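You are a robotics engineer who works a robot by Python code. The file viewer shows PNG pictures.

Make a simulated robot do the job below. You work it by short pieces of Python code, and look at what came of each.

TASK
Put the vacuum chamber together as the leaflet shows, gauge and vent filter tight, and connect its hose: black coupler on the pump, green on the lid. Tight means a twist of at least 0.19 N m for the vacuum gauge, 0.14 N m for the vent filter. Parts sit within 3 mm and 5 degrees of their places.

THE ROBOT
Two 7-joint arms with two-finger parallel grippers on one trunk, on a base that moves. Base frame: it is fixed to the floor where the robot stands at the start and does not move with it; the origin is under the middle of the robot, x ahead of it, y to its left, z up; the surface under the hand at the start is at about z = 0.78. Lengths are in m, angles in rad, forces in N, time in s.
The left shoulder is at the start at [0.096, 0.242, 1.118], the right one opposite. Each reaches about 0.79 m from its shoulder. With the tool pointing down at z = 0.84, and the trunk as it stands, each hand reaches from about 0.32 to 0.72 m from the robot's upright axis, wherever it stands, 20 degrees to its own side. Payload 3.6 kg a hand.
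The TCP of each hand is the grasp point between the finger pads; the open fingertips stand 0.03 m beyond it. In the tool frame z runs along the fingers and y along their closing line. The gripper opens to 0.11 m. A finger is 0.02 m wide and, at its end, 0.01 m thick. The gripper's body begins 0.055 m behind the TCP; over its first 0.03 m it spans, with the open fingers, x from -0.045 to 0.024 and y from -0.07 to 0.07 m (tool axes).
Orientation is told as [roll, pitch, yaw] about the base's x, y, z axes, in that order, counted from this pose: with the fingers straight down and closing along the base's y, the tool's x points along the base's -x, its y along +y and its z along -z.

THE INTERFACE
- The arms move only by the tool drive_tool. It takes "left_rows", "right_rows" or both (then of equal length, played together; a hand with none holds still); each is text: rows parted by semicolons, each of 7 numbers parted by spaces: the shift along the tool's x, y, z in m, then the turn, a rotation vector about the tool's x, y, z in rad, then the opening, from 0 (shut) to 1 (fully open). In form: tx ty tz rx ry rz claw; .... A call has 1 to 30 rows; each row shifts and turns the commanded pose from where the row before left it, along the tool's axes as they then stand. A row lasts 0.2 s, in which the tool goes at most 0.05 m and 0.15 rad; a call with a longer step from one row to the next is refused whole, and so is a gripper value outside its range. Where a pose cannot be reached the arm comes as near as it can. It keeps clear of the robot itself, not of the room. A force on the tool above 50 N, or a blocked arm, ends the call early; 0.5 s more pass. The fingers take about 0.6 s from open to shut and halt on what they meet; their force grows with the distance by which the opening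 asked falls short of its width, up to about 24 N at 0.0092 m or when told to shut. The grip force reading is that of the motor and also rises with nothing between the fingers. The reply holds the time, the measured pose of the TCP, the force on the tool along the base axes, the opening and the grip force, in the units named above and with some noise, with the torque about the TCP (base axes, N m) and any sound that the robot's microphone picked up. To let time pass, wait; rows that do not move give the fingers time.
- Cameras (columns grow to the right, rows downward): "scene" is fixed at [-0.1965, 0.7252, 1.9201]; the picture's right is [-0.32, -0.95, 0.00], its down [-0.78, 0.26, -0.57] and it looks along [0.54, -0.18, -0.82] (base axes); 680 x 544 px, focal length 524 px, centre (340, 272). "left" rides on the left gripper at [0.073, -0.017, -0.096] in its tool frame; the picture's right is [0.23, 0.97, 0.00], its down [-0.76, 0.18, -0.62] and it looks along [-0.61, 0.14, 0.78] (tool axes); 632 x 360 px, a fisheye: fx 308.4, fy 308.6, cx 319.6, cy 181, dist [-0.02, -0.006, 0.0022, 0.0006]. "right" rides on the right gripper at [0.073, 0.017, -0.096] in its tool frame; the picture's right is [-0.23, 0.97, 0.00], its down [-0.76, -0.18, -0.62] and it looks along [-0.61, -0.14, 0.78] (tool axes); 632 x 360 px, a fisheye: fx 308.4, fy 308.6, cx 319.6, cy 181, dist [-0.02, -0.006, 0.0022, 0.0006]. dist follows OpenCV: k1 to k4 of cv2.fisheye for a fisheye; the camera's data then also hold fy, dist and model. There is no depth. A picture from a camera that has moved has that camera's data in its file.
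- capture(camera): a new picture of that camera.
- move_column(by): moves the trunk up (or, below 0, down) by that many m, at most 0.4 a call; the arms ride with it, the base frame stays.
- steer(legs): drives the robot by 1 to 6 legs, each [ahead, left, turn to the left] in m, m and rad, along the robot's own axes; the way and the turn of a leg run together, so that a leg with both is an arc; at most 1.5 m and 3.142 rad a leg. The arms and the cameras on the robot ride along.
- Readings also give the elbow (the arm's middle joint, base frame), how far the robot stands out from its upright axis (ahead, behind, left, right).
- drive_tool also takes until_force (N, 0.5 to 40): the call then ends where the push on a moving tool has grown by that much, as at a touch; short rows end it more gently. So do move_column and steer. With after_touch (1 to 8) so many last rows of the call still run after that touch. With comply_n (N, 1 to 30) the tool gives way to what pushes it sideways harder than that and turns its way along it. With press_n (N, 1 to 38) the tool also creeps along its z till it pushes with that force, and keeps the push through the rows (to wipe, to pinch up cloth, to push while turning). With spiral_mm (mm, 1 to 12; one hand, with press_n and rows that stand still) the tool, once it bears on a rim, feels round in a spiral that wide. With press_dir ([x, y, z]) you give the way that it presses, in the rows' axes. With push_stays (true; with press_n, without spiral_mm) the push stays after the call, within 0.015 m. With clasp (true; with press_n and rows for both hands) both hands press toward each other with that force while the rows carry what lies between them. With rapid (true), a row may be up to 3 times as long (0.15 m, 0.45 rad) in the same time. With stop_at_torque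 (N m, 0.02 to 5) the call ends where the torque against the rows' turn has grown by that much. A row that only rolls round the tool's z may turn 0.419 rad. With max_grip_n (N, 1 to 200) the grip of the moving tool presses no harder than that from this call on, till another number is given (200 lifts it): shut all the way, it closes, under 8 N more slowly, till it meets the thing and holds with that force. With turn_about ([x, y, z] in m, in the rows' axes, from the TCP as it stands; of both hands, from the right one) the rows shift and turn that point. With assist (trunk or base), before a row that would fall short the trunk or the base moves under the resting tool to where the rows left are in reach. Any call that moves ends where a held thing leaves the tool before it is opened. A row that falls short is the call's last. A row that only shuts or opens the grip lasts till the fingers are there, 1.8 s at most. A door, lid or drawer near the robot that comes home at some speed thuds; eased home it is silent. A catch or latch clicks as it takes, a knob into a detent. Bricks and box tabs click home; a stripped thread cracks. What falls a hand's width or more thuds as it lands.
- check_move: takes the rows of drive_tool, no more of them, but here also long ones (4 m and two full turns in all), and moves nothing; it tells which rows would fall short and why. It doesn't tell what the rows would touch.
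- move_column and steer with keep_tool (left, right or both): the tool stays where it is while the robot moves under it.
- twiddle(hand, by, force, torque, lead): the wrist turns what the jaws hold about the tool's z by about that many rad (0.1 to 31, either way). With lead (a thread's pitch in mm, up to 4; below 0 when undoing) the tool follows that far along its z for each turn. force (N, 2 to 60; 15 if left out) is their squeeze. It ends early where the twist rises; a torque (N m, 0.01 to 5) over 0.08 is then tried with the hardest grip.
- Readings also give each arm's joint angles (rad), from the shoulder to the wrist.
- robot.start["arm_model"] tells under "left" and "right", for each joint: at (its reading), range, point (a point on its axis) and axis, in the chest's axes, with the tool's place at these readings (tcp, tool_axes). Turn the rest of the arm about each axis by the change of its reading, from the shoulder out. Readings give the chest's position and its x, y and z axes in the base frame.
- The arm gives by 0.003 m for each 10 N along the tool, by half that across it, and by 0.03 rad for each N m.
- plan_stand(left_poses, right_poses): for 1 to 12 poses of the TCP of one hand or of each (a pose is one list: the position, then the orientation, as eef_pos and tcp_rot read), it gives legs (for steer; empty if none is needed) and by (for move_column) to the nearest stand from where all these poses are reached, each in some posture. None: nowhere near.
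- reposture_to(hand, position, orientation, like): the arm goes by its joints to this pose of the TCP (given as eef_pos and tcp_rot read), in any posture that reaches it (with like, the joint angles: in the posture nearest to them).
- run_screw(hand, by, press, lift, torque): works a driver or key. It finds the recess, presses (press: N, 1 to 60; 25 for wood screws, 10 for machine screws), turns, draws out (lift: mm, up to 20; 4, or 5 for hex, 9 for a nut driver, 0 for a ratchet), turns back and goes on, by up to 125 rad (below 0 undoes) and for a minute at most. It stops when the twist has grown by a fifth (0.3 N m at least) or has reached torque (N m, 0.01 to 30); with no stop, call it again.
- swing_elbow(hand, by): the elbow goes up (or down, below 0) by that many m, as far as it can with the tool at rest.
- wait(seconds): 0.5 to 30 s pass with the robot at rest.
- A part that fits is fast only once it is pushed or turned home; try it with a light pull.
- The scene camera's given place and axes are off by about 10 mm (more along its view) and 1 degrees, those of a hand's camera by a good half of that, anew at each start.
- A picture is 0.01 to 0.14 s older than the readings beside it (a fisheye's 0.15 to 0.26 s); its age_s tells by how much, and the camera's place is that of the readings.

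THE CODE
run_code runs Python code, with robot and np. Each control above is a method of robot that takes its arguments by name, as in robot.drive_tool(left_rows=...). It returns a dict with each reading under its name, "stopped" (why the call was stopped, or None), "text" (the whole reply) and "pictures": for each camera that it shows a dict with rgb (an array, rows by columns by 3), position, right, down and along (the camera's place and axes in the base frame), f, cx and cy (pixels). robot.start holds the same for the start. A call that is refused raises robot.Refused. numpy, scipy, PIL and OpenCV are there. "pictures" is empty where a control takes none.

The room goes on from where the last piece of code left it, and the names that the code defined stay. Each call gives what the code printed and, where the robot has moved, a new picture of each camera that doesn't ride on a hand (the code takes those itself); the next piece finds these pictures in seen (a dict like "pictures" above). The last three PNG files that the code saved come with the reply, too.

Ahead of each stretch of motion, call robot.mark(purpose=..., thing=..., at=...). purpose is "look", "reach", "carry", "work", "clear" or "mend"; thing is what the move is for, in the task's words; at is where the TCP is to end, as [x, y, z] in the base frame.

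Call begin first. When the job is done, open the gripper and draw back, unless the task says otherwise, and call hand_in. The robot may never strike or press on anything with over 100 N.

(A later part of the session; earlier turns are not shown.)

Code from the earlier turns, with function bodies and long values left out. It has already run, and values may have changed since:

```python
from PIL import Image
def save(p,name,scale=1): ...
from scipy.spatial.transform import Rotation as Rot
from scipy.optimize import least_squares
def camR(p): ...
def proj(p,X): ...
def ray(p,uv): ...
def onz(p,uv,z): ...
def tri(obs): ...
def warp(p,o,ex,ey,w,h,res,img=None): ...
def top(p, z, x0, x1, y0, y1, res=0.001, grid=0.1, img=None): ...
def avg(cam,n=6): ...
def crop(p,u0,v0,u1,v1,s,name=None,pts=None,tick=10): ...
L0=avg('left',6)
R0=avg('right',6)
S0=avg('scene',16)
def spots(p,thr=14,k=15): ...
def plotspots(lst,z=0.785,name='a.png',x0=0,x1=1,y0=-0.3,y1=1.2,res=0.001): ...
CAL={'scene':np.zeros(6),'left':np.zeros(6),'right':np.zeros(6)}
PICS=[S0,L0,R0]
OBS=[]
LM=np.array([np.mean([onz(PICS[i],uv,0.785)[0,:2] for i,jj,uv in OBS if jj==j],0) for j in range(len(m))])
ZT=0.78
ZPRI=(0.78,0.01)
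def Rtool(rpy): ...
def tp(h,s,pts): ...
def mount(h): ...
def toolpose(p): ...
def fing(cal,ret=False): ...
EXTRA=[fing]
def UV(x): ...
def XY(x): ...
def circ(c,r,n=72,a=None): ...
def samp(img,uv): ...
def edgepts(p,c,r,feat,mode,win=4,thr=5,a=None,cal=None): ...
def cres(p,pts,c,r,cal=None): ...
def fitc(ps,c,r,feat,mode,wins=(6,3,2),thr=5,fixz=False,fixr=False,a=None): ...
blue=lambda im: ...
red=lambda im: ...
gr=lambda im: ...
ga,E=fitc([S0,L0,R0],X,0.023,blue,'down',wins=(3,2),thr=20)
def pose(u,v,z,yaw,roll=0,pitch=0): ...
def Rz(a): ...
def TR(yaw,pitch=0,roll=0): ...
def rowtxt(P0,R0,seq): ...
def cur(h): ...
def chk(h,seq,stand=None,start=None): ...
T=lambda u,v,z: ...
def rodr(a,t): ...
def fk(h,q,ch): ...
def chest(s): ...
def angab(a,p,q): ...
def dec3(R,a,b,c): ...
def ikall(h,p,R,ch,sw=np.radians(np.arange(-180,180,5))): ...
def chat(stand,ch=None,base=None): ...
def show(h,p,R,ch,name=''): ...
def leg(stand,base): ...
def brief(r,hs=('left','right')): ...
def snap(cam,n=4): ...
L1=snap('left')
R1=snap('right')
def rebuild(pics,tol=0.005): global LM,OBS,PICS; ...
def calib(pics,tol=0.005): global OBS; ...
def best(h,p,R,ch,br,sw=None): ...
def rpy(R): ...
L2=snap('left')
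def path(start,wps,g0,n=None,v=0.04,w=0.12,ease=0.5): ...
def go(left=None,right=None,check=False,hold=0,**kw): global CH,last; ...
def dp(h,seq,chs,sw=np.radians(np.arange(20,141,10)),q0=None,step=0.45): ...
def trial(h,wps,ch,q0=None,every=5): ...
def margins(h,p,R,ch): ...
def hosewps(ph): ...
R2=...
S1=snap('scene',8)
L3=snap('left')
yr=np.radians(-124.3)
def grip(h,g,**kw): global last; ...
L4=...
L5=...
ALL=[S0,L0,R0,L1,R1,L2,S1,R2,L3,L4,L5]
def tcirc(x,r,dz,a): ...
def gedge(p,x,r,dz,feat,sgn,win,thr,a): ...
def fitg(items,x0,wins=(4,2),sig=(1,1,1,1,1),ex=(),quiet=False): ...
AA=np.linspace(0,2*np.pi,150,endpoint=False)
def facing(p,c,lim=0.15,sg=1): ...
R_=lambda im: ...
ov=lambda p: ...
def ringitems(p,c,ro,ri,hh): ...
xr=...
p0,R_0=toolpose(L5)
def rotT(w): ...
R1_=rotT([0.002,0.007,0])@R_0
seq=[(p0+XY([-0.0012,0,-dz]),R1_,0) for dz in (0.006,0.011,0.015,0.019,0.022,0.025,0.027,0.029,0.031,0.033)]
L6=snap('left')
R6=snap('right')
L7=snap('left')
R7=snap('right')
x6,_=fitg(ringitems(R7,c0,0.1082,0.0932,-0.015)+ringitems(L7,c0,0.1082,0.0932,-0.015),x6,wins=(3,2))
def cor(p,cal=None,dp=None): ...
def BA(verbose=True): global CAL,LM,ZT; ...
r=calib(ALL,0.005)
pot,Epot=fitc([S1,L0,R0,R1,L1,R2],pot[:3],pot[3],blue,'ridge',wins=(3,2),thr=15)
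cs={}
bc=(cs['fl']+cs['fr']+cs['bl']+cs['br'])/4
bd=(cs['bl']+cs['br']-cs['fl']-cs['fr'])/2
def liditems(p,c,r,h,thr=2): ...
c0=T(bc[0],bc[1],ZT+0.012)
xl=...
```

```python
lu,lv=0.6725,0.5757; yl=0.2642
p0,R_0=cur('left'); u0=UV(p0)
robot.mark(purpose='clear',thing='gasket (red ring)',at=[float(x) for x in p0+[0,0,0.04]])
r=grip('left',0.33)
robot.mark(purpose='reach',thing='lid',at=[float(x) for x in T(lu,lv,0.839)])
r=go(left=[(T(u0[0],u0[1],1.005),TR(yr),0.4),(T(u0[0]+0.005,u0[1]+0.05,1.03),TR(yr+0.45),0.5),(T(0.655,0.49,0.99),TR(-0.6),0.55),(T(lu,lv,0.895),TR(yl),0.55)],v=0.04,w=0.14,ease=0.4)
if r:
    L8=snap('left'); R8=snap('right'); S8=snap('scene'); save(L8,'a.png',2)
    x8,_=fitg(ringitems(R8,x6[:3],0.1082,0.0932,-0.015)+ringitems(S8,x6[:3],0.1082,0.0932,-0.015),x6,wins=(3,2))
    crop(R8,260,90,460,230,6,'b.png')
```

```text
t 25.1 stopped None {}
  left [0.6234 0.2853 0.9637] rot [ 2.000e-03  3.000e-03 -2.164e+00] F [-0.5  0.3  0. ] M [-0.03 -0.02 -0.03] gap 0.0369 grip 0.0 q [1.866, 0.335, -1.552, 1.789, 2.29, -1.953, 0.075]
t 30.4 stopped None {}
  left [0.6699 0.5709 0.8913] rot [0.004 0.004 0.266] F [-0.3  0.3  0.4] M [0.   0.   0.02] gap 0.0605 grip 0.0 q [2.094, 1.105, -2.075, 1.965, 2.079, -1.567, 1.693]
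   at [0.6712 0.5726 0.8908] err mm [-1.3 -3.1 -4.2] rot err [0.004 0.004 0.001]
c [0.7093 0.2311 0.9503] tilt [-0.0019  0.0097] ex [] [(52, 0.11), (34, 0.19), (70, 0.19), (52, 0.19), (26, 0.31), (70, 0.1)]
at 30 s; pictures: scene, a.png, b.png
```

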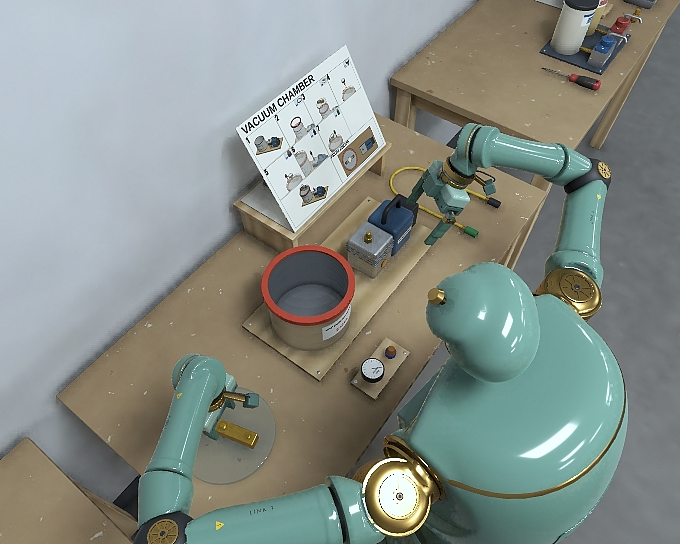

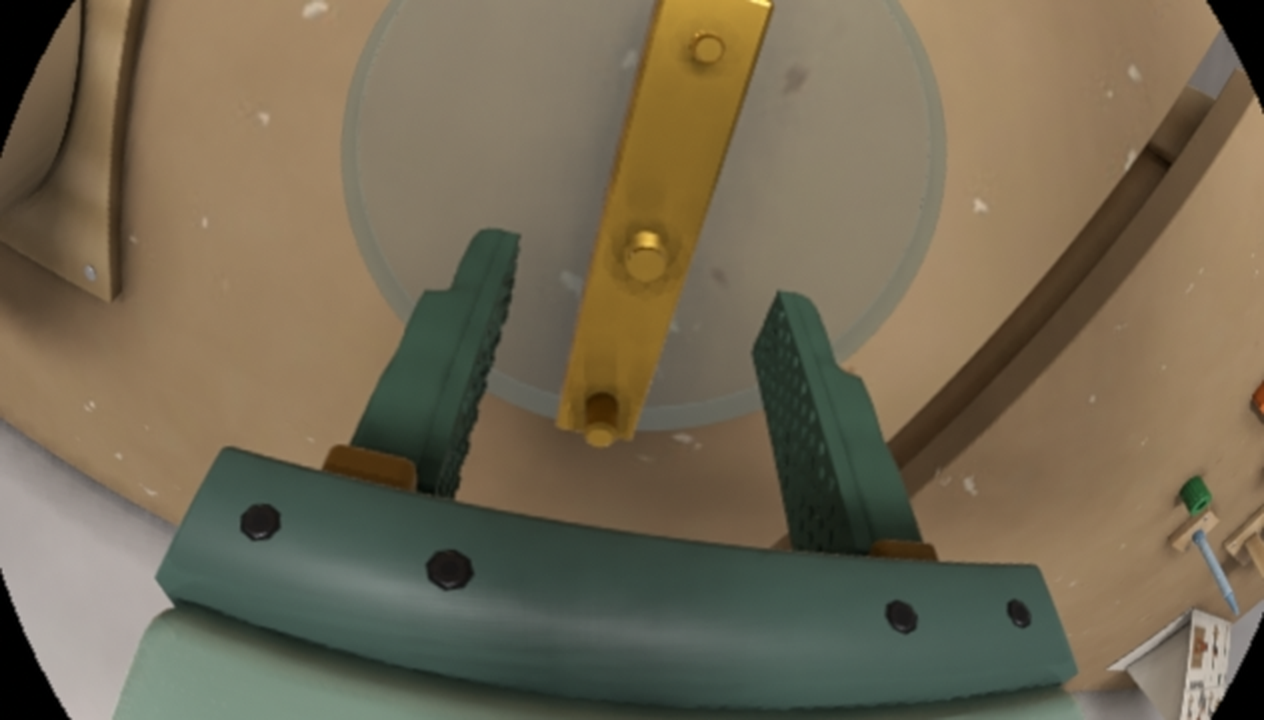

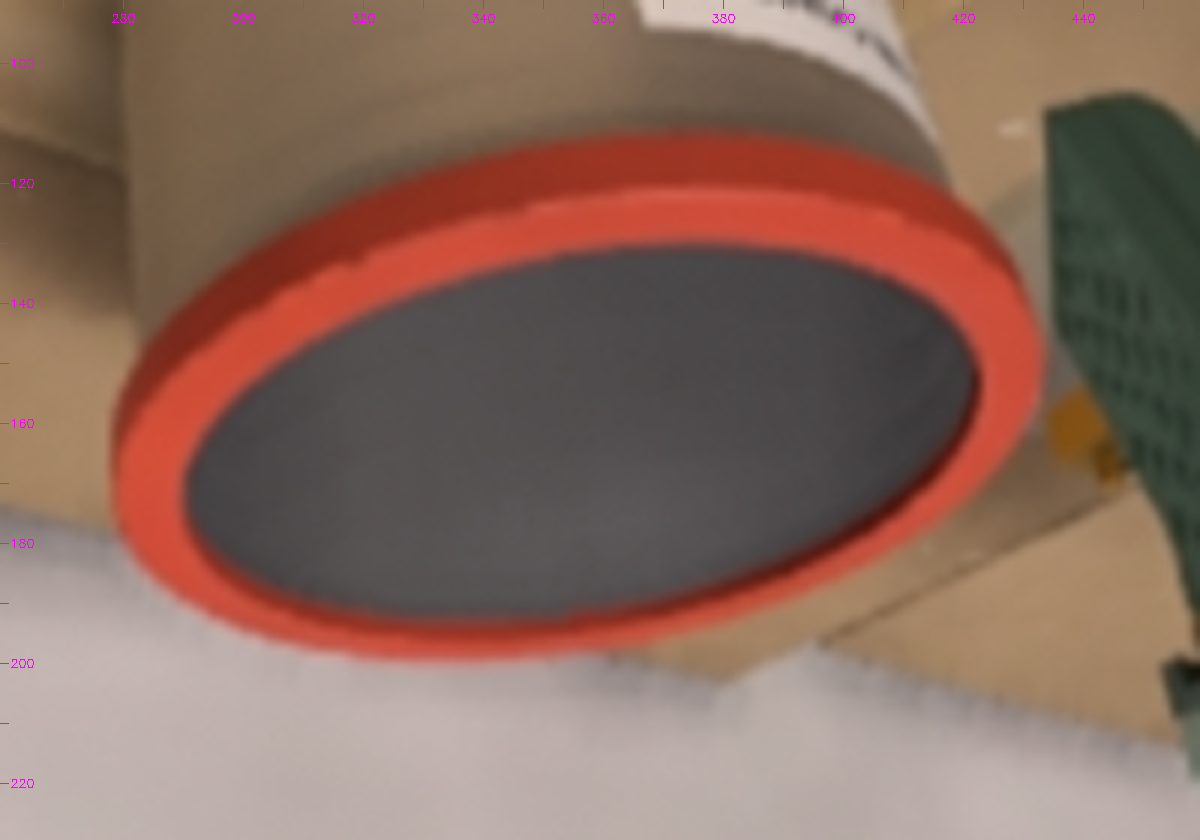

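```python
L8['k']=25; S8['k']=15; ALL=ALL+[L8,S8]; r=calib(ALL,0.005)
xl8,E=fitg(liditems(L8,xl[:3],0.108,-0.0138),np.r_[xl[:2],ZT+0.0138,0,0],wins=(5,3,2),sig=(1,1,1e-5,1e-5,1e-5))
zb=ZT+0.051
for n,uv,z in [('fstud',(353.8,24.3),zb+0.008),('cstud',(322.8,131.5),zb+0.008),('barb',(299.5,217.5),zb+0.016),('br',(278,213.5),zb),('bl',(316.3,219.5),zb)]: print(n,np.round(UV(onz(cor(L8),uv,z)[0]),4))
for n,o in [('fstud',[(L8,(353.8,24.3)),(L1,(163.8,70.3)),(R1,(399.3,76.8))]),('cstud',[(L8,(322.8,131.5)),(L1,(171.5,109)),(R1,(411.5,109))]),('barb',[(L8,(299.5,217.5)),(L2,(166.5,77.8)),(L3,(55.5,209.5))])]:
    X,e=tri([(cor(p),uv) for p,uv in o]);print(n,np.round(UV(X),4),e)
crop(L8,260,0,400,240,6,'a.png')
```

```text
49 landmarks [39, 22, 12, 11, 21, 8, 27, 2, 4, 6, 1, 10, 31]
scene [-10.5   0.4 -29.9  14.3   3.9   5.3] sd [1.5 1.9 1.7 1.3 1.1 0.9]
left [-0.7 -1.1 -3.8  1.5  2.6 -9.8] sd [0.2 1.1 1.4 1.1 1.  1. ]
right [ 0.4 -2.9  1.3 -5.3  4.   9.1] sd [0.3 1.1 1.4 1.4 1.3 1.2]
ZT 0.7827 0.0017 rms [0.04, 0.07, 0.07, 0.13, 0.07, 0.07, 0.03, 0.08, 0.02, 0.05, 0.05, 0.08, 0.04] dp rms [0.5 0.4 0.4 0.8 1.  0.7]
c [0.6735 0.576  0.7965] tilt [-0. -0.] ex [] [(39, 0.1)]
fstud [0.615  0.5601 0.8417]
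cstud [0.6734 0.5761 0.8417]
barb [0.7309 0.5912 0.8497]
br [0.7496 0.5826 0.8337]
bl [0.7416 0.6091 0.8337]
fstud [0.6148 0.5595 0.8424] [array([-0.7, -0.7]), array([ 0.1, -0.4]), array([0.3, 0.4])]
cstud [0.6733 0.5758 0.8429] [array([-0.4,  0.7]), array([ 0.1, -0.5]), array([0.1, 0.2])]
barb [0.7305 0.5911 0.8499] [array([ 0.1, -0.2]), array([0.5, 0.1]), array([-0.8,  0.1])]
at 30 s; pictures: a.png
```

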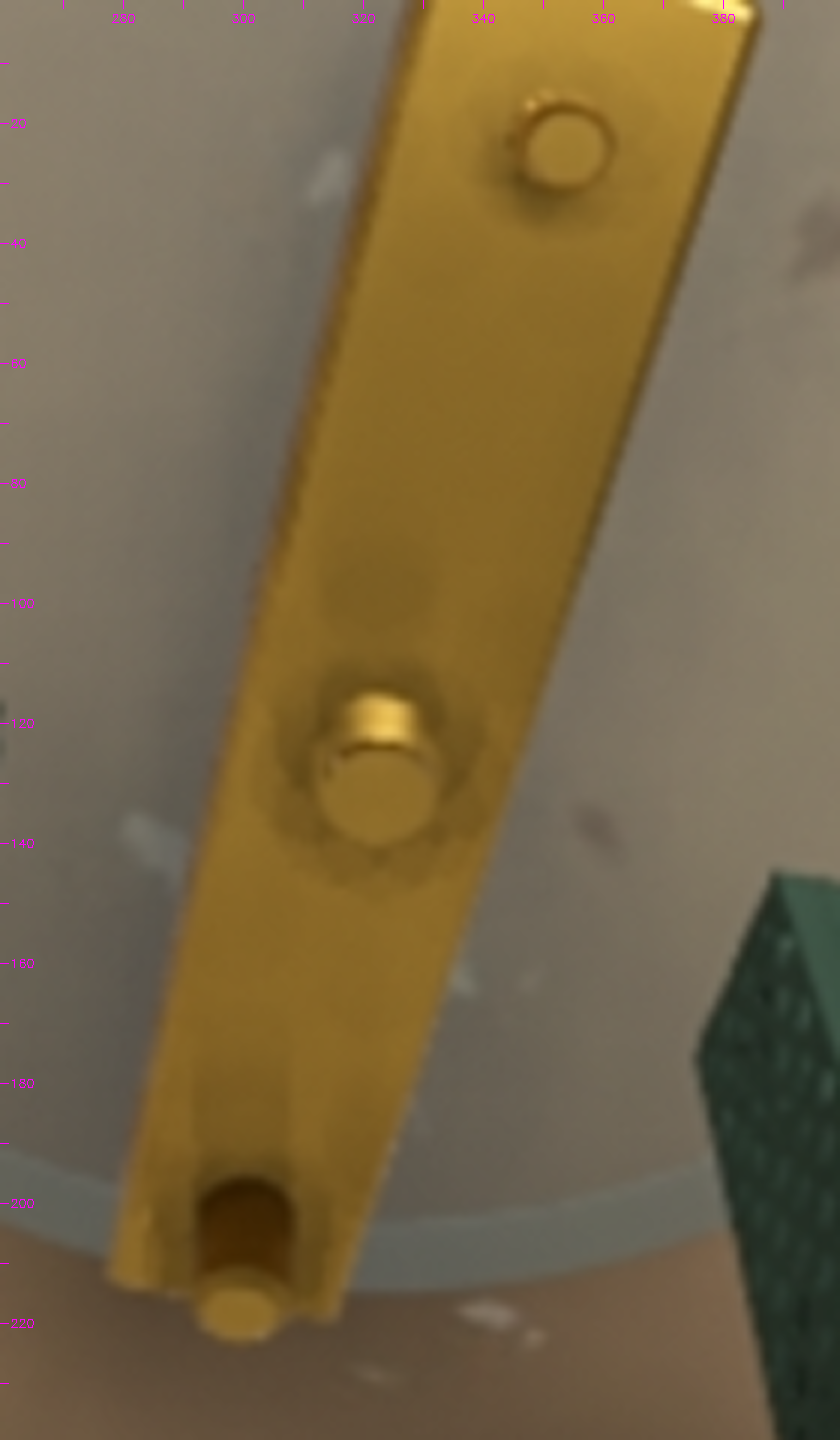

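```python
lu,lv=0.6733,0.5759
r=go(left=[(T(lu,lv,0.865),TR(yl),0.45),(T(lu,lv,0.839),TR(yl),0.40)],v=0.02,ease=0.8)
L9=snap('left',2)
x9,E=fitg(liditems(L9,xl8[:3],0.108,-0.0138),xl8[:5],wins=(5,3,2),sig=(1,1,1e-5,1e-5,1e-5))
if np.linalg.norm(x9[:2]-toolpose(L9)[0][:2])<0.003:
    r=grip('left',0.0); L9=snap('left')
save(L9,'a.png',2)
```

```text
t 31.9 stopped None {}
  left [0.6717 0.578  0.8388] rot [-0.003  0.     0.266] F [1.1 0.5 0.3] M [ 0.   -0.01 -0.02] gap 0.044 grip 0.1 q [1.955, 1.094, -2.08, 1.923, 1.93, -1.429, 1.644]
   at [0.6727 0.5783 0.8381] err mm [-0.6  2.4 -0.9] rot err [-0.    -0.002  0.001]
c [0.6733 0.5772 0.7965] tilt [-0. -0.] ex [] [(39, 0.18)]
t 32.8 stopped None {}
  left [0.6715 0.5779 0.839 ] rot [-0.002 -0.001  0.266] F [-1.6 -0.6  0.7] M [ 0.02 -0.05  0.  ] gap 0.0277 grip 24.1 q [1.955, 1.094, -2.08, 1.923, 1.93, -1.429, 1.642]
at 33 s; pictures: scene, a.png
```

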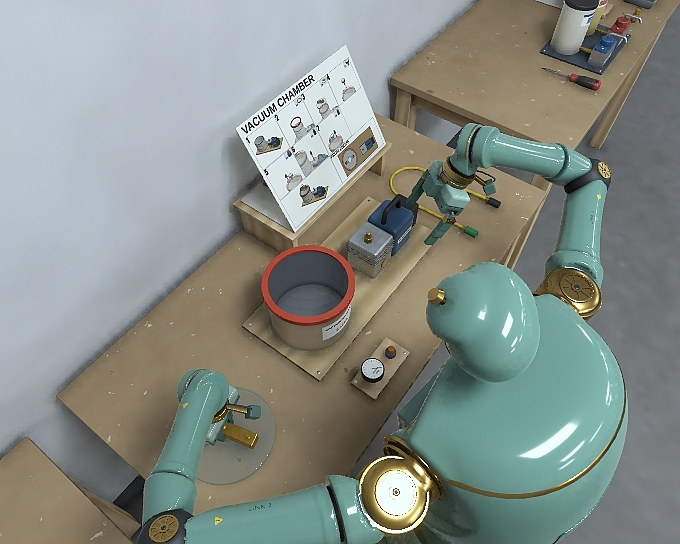

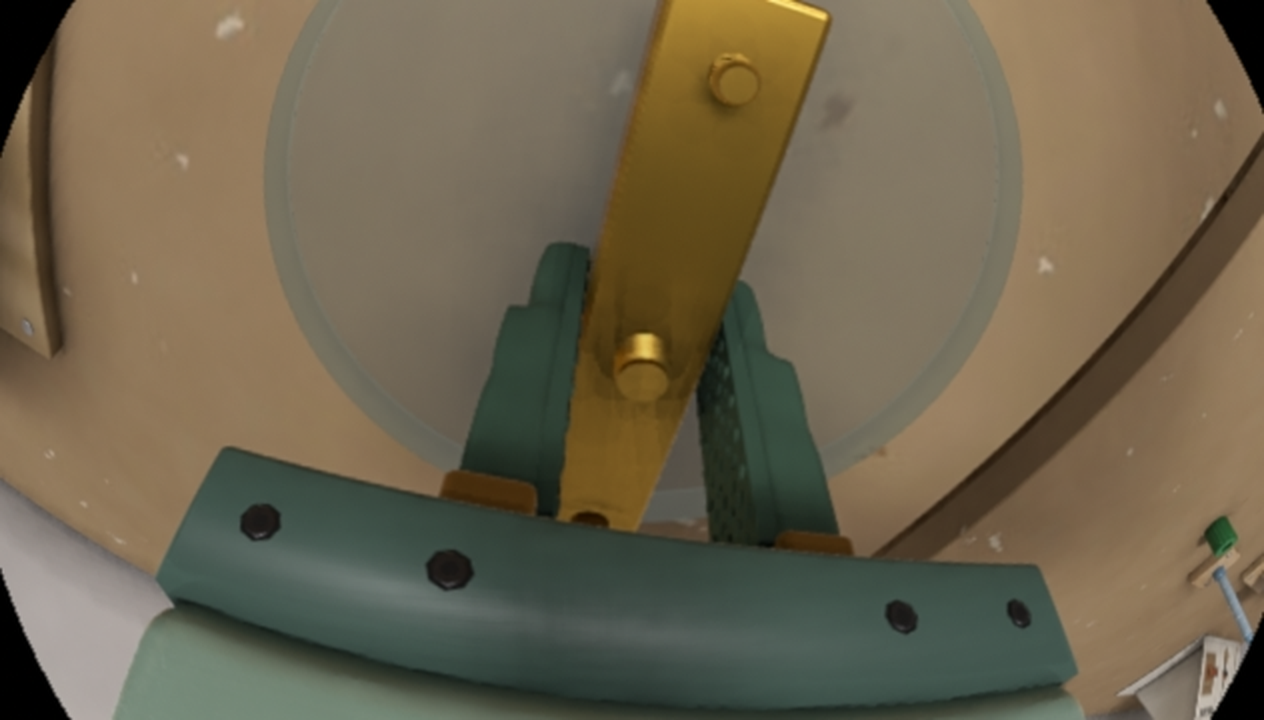

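```python
pu,pv=0.7091,0.2310
p0,R_0=cur('left'); u0=UV(p0)
robot.mark(purpose='carry',thing='lid onto the gasket',at=[float(x) for x in T(pu,pv,1.006)])
r=go(left=[(T(u0[0],u0[1]-0.003,0.90),TR(yl-0.1),0),(T(0.68,0.50,1.035),TR(-0.6),0),(T(0.70,0.33,1.045),TR(-1.25),0),(T(pu,pv,1.028),TR(-np.pi/2),0)],v=0.03,w=0.11,ease=0.8)
if r:
    L10=snap('left'); R10=snap('right'); save(L10,'a.png',2); crop(R10,260,90,460,280,6,'b.png')
```

```text
t 38.5 stopped None {}
  left [0.7084 0.2314 1.0278] rot [-0.003  0.003 -1.566] F [ -0.4   0.  -11.7] M [-0.02  0.    0.  ] gap 0.0278 grip 23.7 q [2.021, 0.082, -1.604, 1.187, 2.47, -2.023, 0.363]
   at [0.7082 0.2315 1.0298] err mm [-0.9  0.5  1.8] rot err [-0.001  0.002  0.   ]
at 39 s; pictures: scene, a.png, b.png
```

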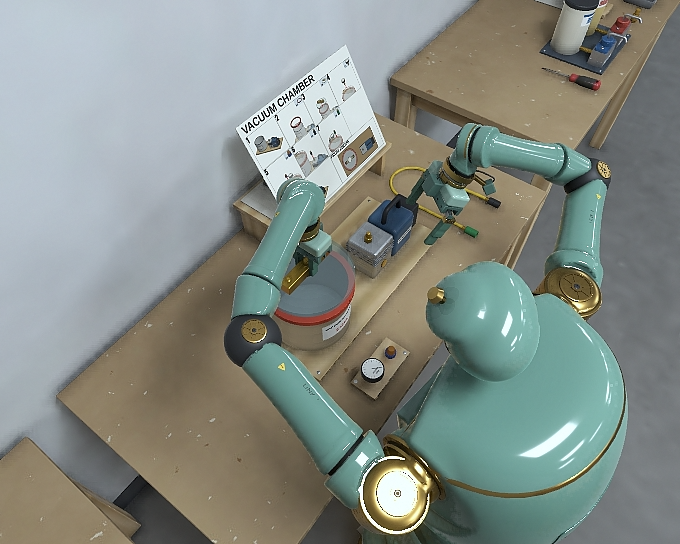

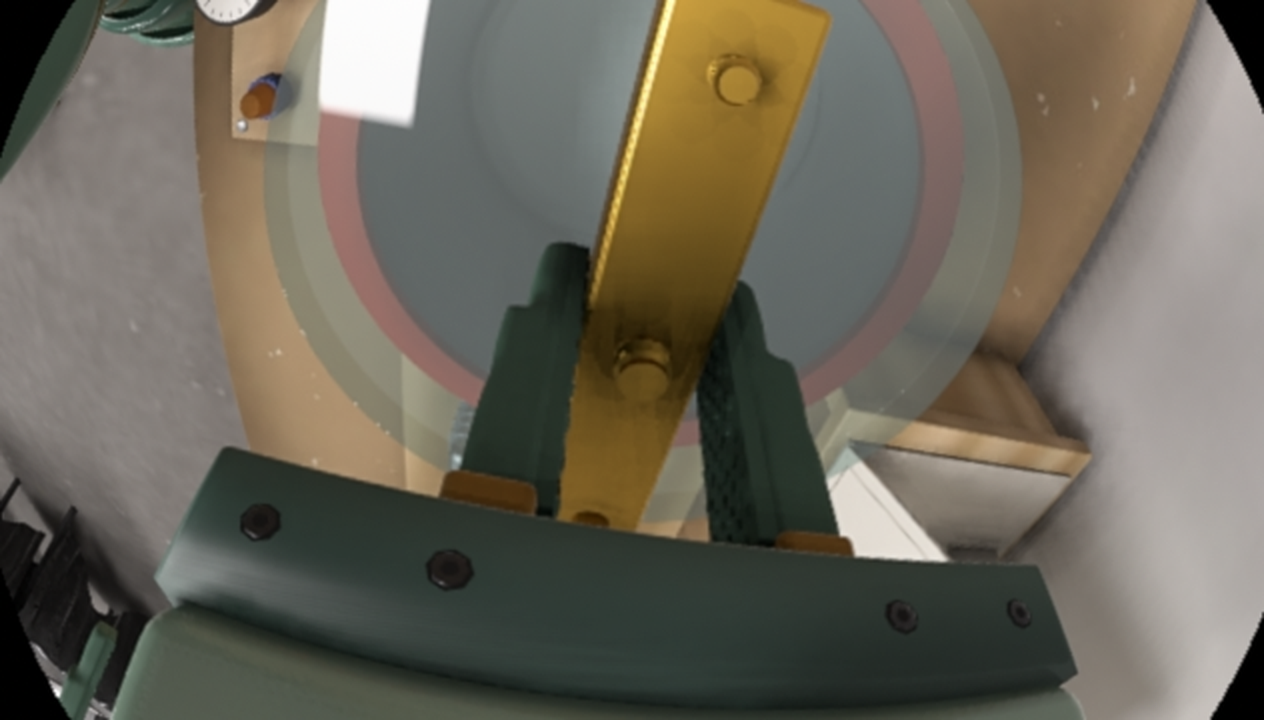

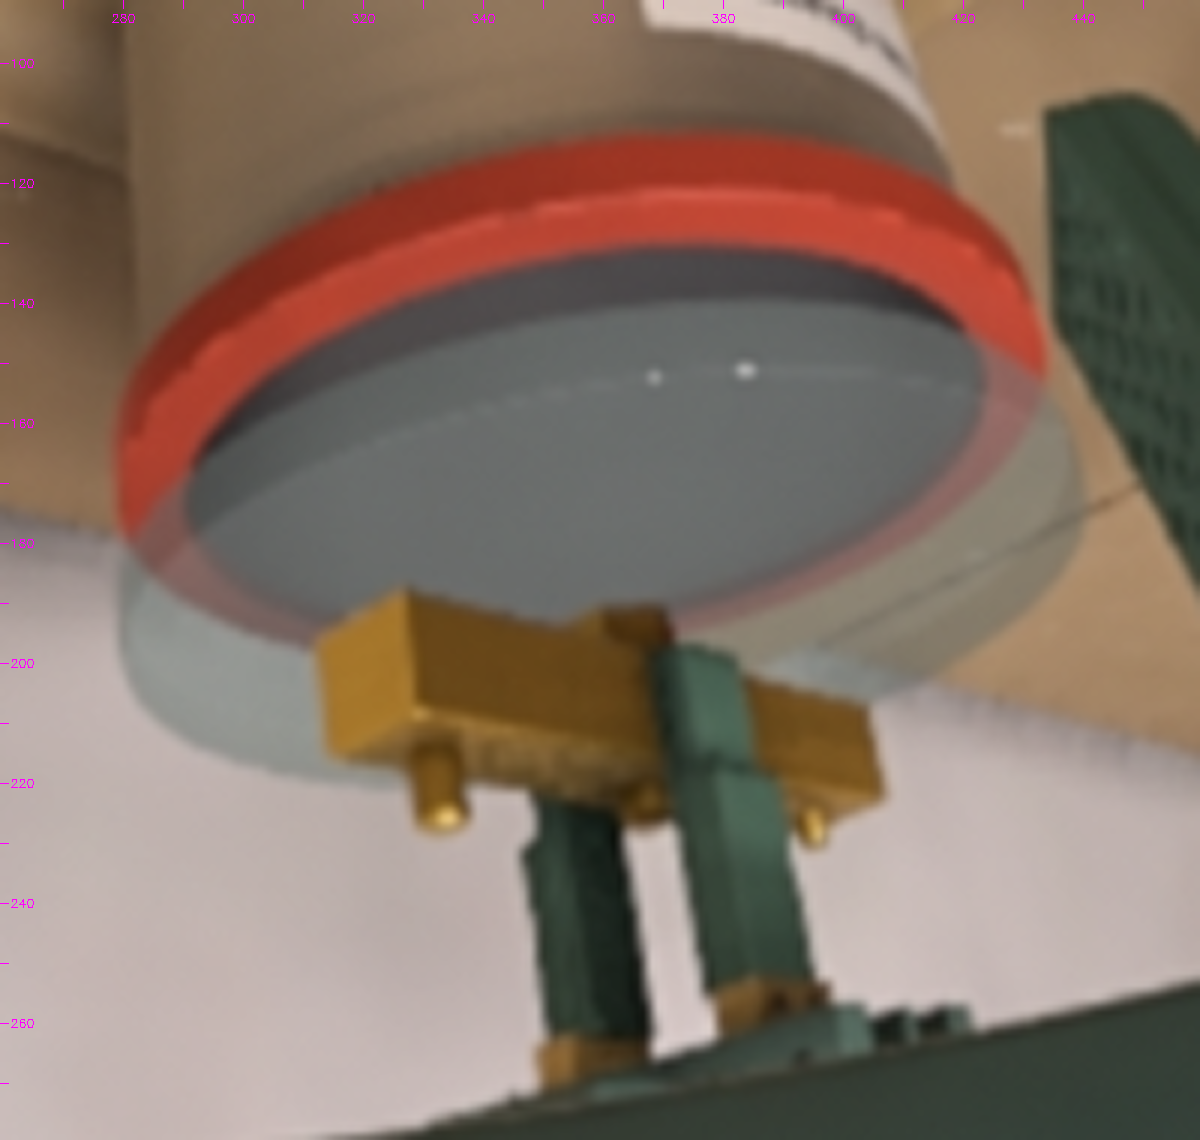

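```python
zg=0.9503
p0,R_0=toolpose(L10)
p9,R9=toolpose(L9)
x9,E=fitg(liditems(L9,x9[:3],0.108,-0.0138),x9[:5],wins=(5,3,2),sig=(1,1,1e-5,1e-5,1e-5)); off=(x9[:3]-p9)@R9; print('lid top centre in tool',off)
cl=p0+R_0@off; print('lid from grip',UV(cl))
far=facing(L10,cl,0.0,-1)
xa,_=fitg([(L10,0.108,0,gr,-1,2,AA)],np.r_[cl,0,0],wins=(4,2),sig=(1,1,1,1e-5,1e-5))
xg,_=fitg([(L10,0.1082,0,red,-1,4,AA),(L10,0.0932,0,red,1,4,facing(L10,cl,-0.2,1))],np.r_[T(pu,pv,zg),0,0],wins=(4,2),sig=(1,1,1,1e-5,1e-5))
xg2,_=fitg([(L10,0.1082,0,red,-1,4,AA),(L10,0.0932,0,red,1,4,facing(L10,cl,-0.2,1))],np.r_[T(pu,pv,zg),0,0],wins=(4,2),sig=(1,1,1e-5,1e-5,1e-5))
G_=lambda im: im[...,1]
xb,_=fitg([(R10,0.108,0,R_,1,4,facing(R10,cl,0.3,-1)),(R10,0.108,-0.0138,G_,-1,4,facing(R10,cl,0.3,1))],np.r_[cl,0,0],wins=(4,2),sig=(1,1,1,1e-5,1e-5))
xg3,_=fitg(ringitems(R10,cl,0.1082,0.0932,-0.015),np.r_[T(pu,pv,zg),0,0],wins=(3,2),sig=(1,1,1,1e-5,1e-5))
def blob(p,uv,w=4):
    u,v=int(round(uv[0])),int(round(uv[1])); a=p['rgb'][v-w:v+w+1,u-w:u+w+1,2].astype(float); a=np.clip(a-np.median(a)-10,0,None)
    vv,uu=np.mgrid[v-w:v+w+1,u-w:u+w+1]; return np.array([(uu*a).sum()/a.sum(),(vv*a).sum()/a.sum()])
sc=[]
for X0,ps in [([0.3053,0.6166,0.792],[S1,L0,R1,L1]),([0.5999,0.1815,0.793],[S1,L0,R0,R1])]:
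    X,e=tri([(cor(p),blob(p,proj(cor(p),X0)[0])) for p in ps]); sc.append(X); print(UV(X),e)
dd=sc[1]-sc[0]; print('board heading',np.arctan2(dd[0],-dd[1]))
zb_=cl[2]+0.037
a=UV(onz(cor(L10),(369,41.5),zb_+0.009)[0]);b=UV(onz(cor(L10),(321,188),zb_+0.009)[0]); print(a,b,np.arctan2(b[1]-a[1],b[0]-a[0]))
```

```text
c [0.6735 0.5788 0.7965] tilt [-0. -0.] ex [] [(36, 0.11)]
lid top centre in tool [-0.0010994   0.00031362  0.04164113]
lid from grip [0.70839959 0.23039744 0.98818024]
c [0.7083 0.2309 0.9885] tilt [-0.  0.] ex [] [(87, 0.11)]
c [0.7072 0.2315 0.9507] tilt [ 0. -0.] ex [] [(73, 0.11), (37, 0.46)]
c [0.7073 0.2312 0.9503] tilt [-0. -0.] ex [] [(73, 0.23), (38, 0.69)]
c [0.7097 0.2307 0.9876] tilt [0. 0.] ex [] [(39, 0.14), (49, 0.11)]
c [0.7108 0.2342 0.9494] tilt [-0.  0.] ex [] [(26, 0.2), (34, 0.14), (70, 0.1)]
[0.59737181 0.3403555  0.79384856] [array([0.3, 0.2]), array([0.1, 0.1]), array([0. , 0.4]), array([0.1, 0. ])]
[ 0.59989643 -0.18609398  0.79509124] [array([1. , 1.7]), array([-0.1,  0.7]), array([-0.1,  0.8]), array([0.3, 1.1])]
board heading 0.5997955370876292
[0.70853976 0.29133991 1.03418024] [0.70826025 0.23177858 1.03418024] -1.5754891603776013
at 39 s; pictures: none, as the robot has not moved
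```

```python
R1_=rotT([0.001,-0.002,0.007])@R_0
seq=[(p0+XY([-0.0011,0.0006,-dz]),R1_,0) for dz in (0.005,0.010,0.014,0.017,0.020,0.022,0.024,0.0255,0.027,0.0285,0.030)]
r=robot.drive_tool(left_rows=rowtxt(p0,R_0,seq),until_force=10); last=r; brief(r,['left'])
L11=snap('left'); R11=snap('right'); p1,R_1=toolpose(L11); print(UV(p1)); cl=p1+R_1@off
xa,_=fitg([(L11,0.108,0,gr,-1,2,AA)],np.r_[cl,0,0],wins=(4,2),sig=(1,1,1,1e-5,1e-5))
xg,_=fitg([(L11,0.1082,0,red,-1,4,AA),(L11,0.0932,0,red,1,4,facing(L10,cl,-0.2,1))],np.r_[T(pu,pv,zg),0,0],wins=(4,2),sig=(1,1,1,1e-5,1e-5))
save(L11,'a.png',2); crop(R11,260,90,460,280,6,'b.png')
```

```text
t 41.1 stopped stopped in row 10 (left hand): the force on the tool changed by as much as was asked; the commanded pose now lies on the row's line, as far along as the tool got {}
  left [0.707  0.2321 1.0056] rot [-1.00e-03 -1.00e-03 -1.57e+00] F [  0.3   0.1 -10.7] M [0.01 0.03 0.  ] gap 0.0278 grip 24.5 q [1.977, 0.094, -1.607, 1.222, 2.409, -1.979, 0.358]
[0.7080612  0.23059775 1.00717134]
c [0.7084 0.2299 0.9658] tilt [-0.  0.] ex [] [(85, 0.1)]
c [0.7087 0.2297 0.9501] tilt [-0.  0.] ex [] [(62, 0.15), (28, 0.56)]
at 41 s; pictures: scene, a.png, b.png
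```

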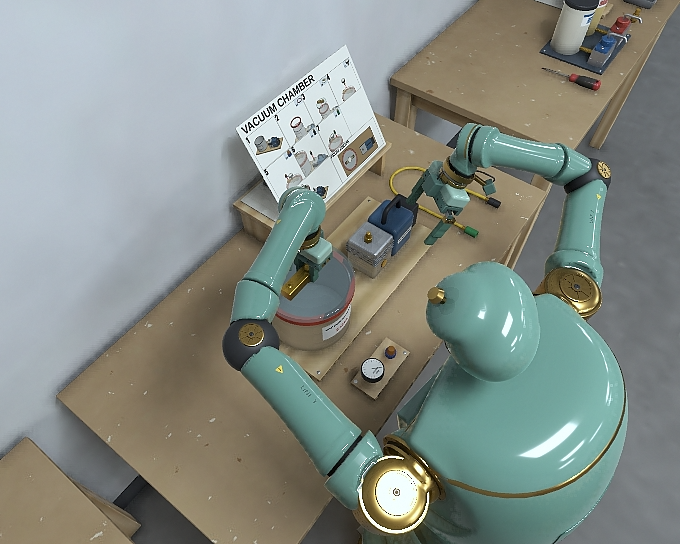

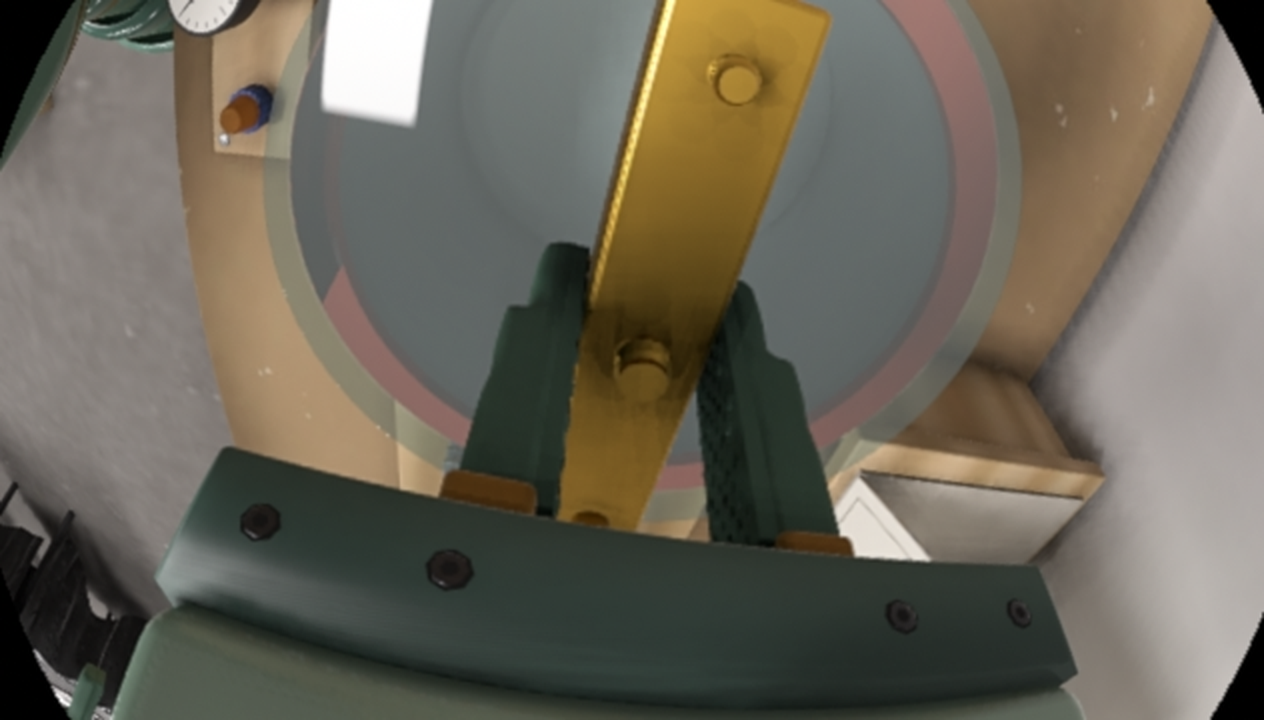

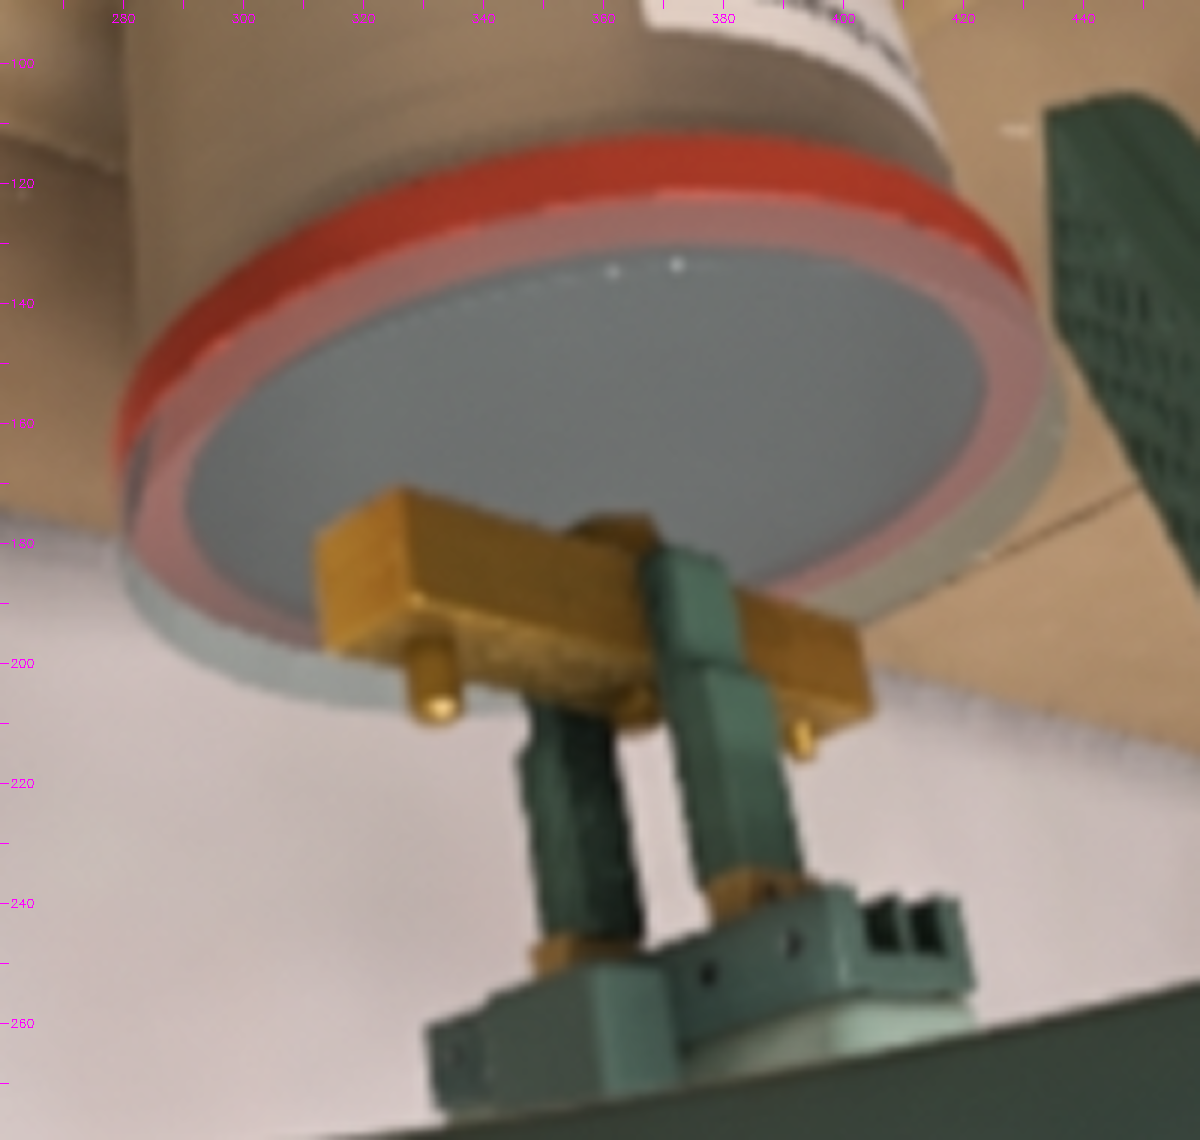

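```python
r=robot.drive_tool(left_rows='0 0 0.002 0 0 0 0; 0 0 0.002 0 0 0 0; 0 0 0.002 0 0 0 0; 0 0 0 0 0 0 0'); last=r; brief(r,['left'])
L11=snap('left'); p1,R_1=toolpose(L11); print(UV(p1)); cl=p1+R_1@off
xa,_=fitg([(L11,0.108,0,gr,-1,2,AA)],np.r_[cl,0,0],wins=(4,2),sig=(1,1,1,1e-5,1e-5))
xg,_=fitg([(L11,0.1082,0,red,-1,4,AA),(L11,0.0932,0,red,1,4,facing(L10,cl,-0.2,1))],np.r_[T(pu,pv,zg),0,0],wins=(4,2),sig=(1,1,1,1e-5,1e-5))
# gauge and filter with the refined calibration
ga,E=fitc([S1,L0,R1,R2,L5,L6],ga[:3],0.0243,blue,'down',wins=(5,3,2),thr=20); print('gauge dial',UV(ga[:3]))
a=crop(R2,435,5,510,70,9);b=crop(L2,35,215,110,280,9);c=crop(L3,0,280,75,345,9);e=crop(L6,205,155,280,220,9)
Image.fromarray(np.vstack([np.hstack([a,b]),np.hstack([c,e])])).save('a.png')
```

```text
t 42.0 stopped None {}
  left [0.7067 0.2321 1.0056] rot [-1.000e-03 -1.000e-03 -1.568e+00] F [3.6 0.6 6. ] M [ 0.19  0.45 -0.27] gap 0.0278 grip 24.0 q [1.976, 0.093, -1.607, 1.22, 2.407, -1.979, 0.358]
[0.70775942 0.23055952 1.00711784]
c [0.7082 0.2298 0.9657] tilt [0. 0.] ex [] [(86, 0.1)]
c [0.7089 0.2293 0.9496] tilt [-0.  0.] ex [] [(84, 0.14), (42, 1.09)]
[0.2488 0.5048 0.851  0.0243] [(120, 0.1), (75, 0.1), (120, 0.1), (120, 0.1), (120, 0.35), (120, 0.4)]
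gauge dial [0.48898474 0.27858936 0.85097973]
at 42 s; pictures: scene, a.png
```

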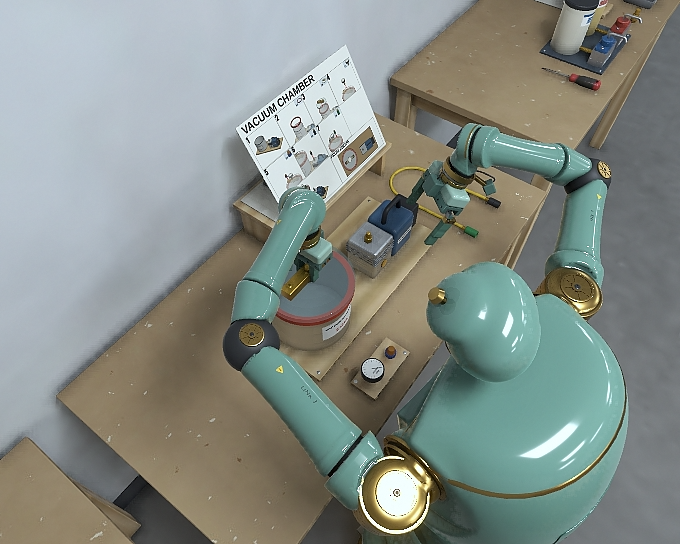

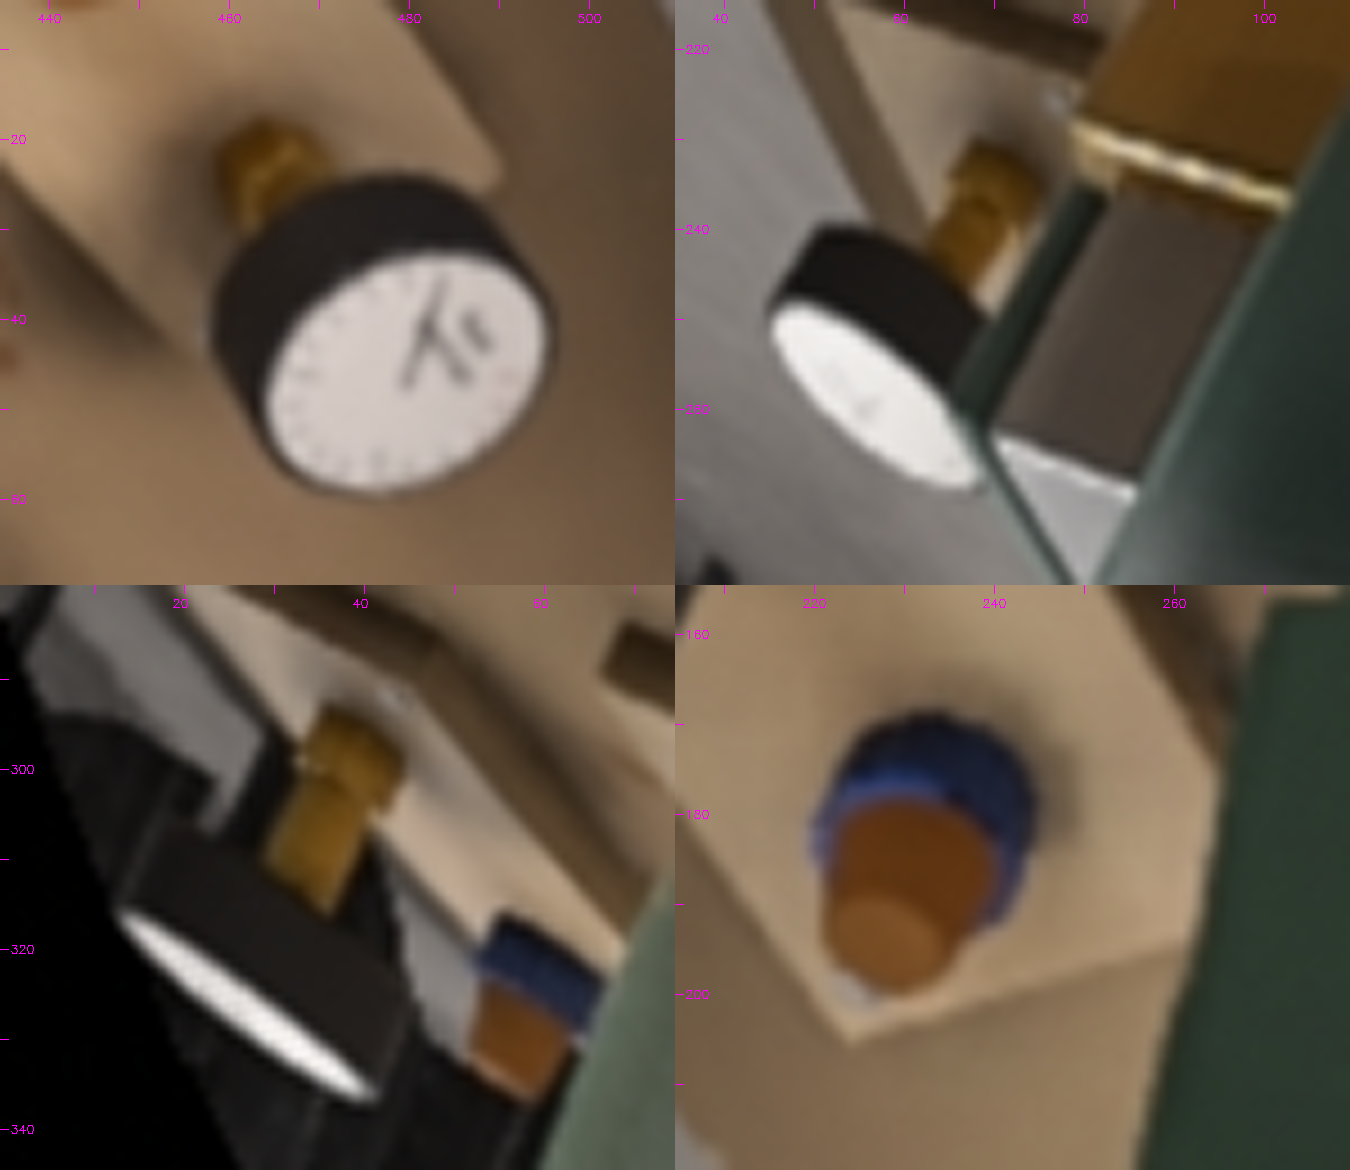

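```python
gu,gv=0.4890,0.2786; Y=TR(-np.pi/2)
p0,R_0=cur('left'); u0=UV(p0)
robot.mark(purpose='clear',thing='lid',at=[float(x) for x in p0+[0,0,0.05]])
wp=[(T(u0[0],u0[1],1.06),Y,0.6),(T(0.62,0.25,1.075),Y,0.7),(T(0.51,0.275,1.02),Y,0.72),(T(gu,gv,0.905),Y,0.72)]
go(left=wp+[(T(gu,gv,0.854),Y,0.72)],check=True)
r=grip('left',0.45)
robot.mark(purpose='reach',thing='vacuum gauge',at=[float(x) for x in T(gu,gv,0.854)])
r=go(left=wp,v=0.035,ease=0.7)
if r:
    L12=snap('left'); R12=snap('right'); S12=snap('scene',8); save(L12,'a.png',2); crop(R12,260,90,460,280,6,'b.png')
```

```text
13 rows: every row is in reach
t 43.9 stopped None {}
  left [0.7072 0.2317 1.006 ] rot [-3.000e-03 -1.000e-03 -1.568e+00] F [ 0.4 -0.3  0.4] M [-0.03 -0.01  0.01] gap 0.05 grip 0.0 q [1.976, 0.091, -1.607, 1.215, 2.41, -1.983, 0.356]
t 47.8 stopped None {}
  left [0.4873 0.2786 0.8972] rot [ 1.000e-03  3.000e-03 -1.564e+00] F [ 0.1 -0.6  0. ] M [0.01 0.02 0.01] gap 0.0789 grip 0.0 q [1.92, 0.213, -1.782, 2.176, 2.056, -1.611, 1.012]
   at [0.4879 0.2789 0.8972] err mm [-1.1  0.3 -7.8] rot err [ 0.003 -0.001  0.005]
at 48 s; pictures: scene, a.png, b.png
```

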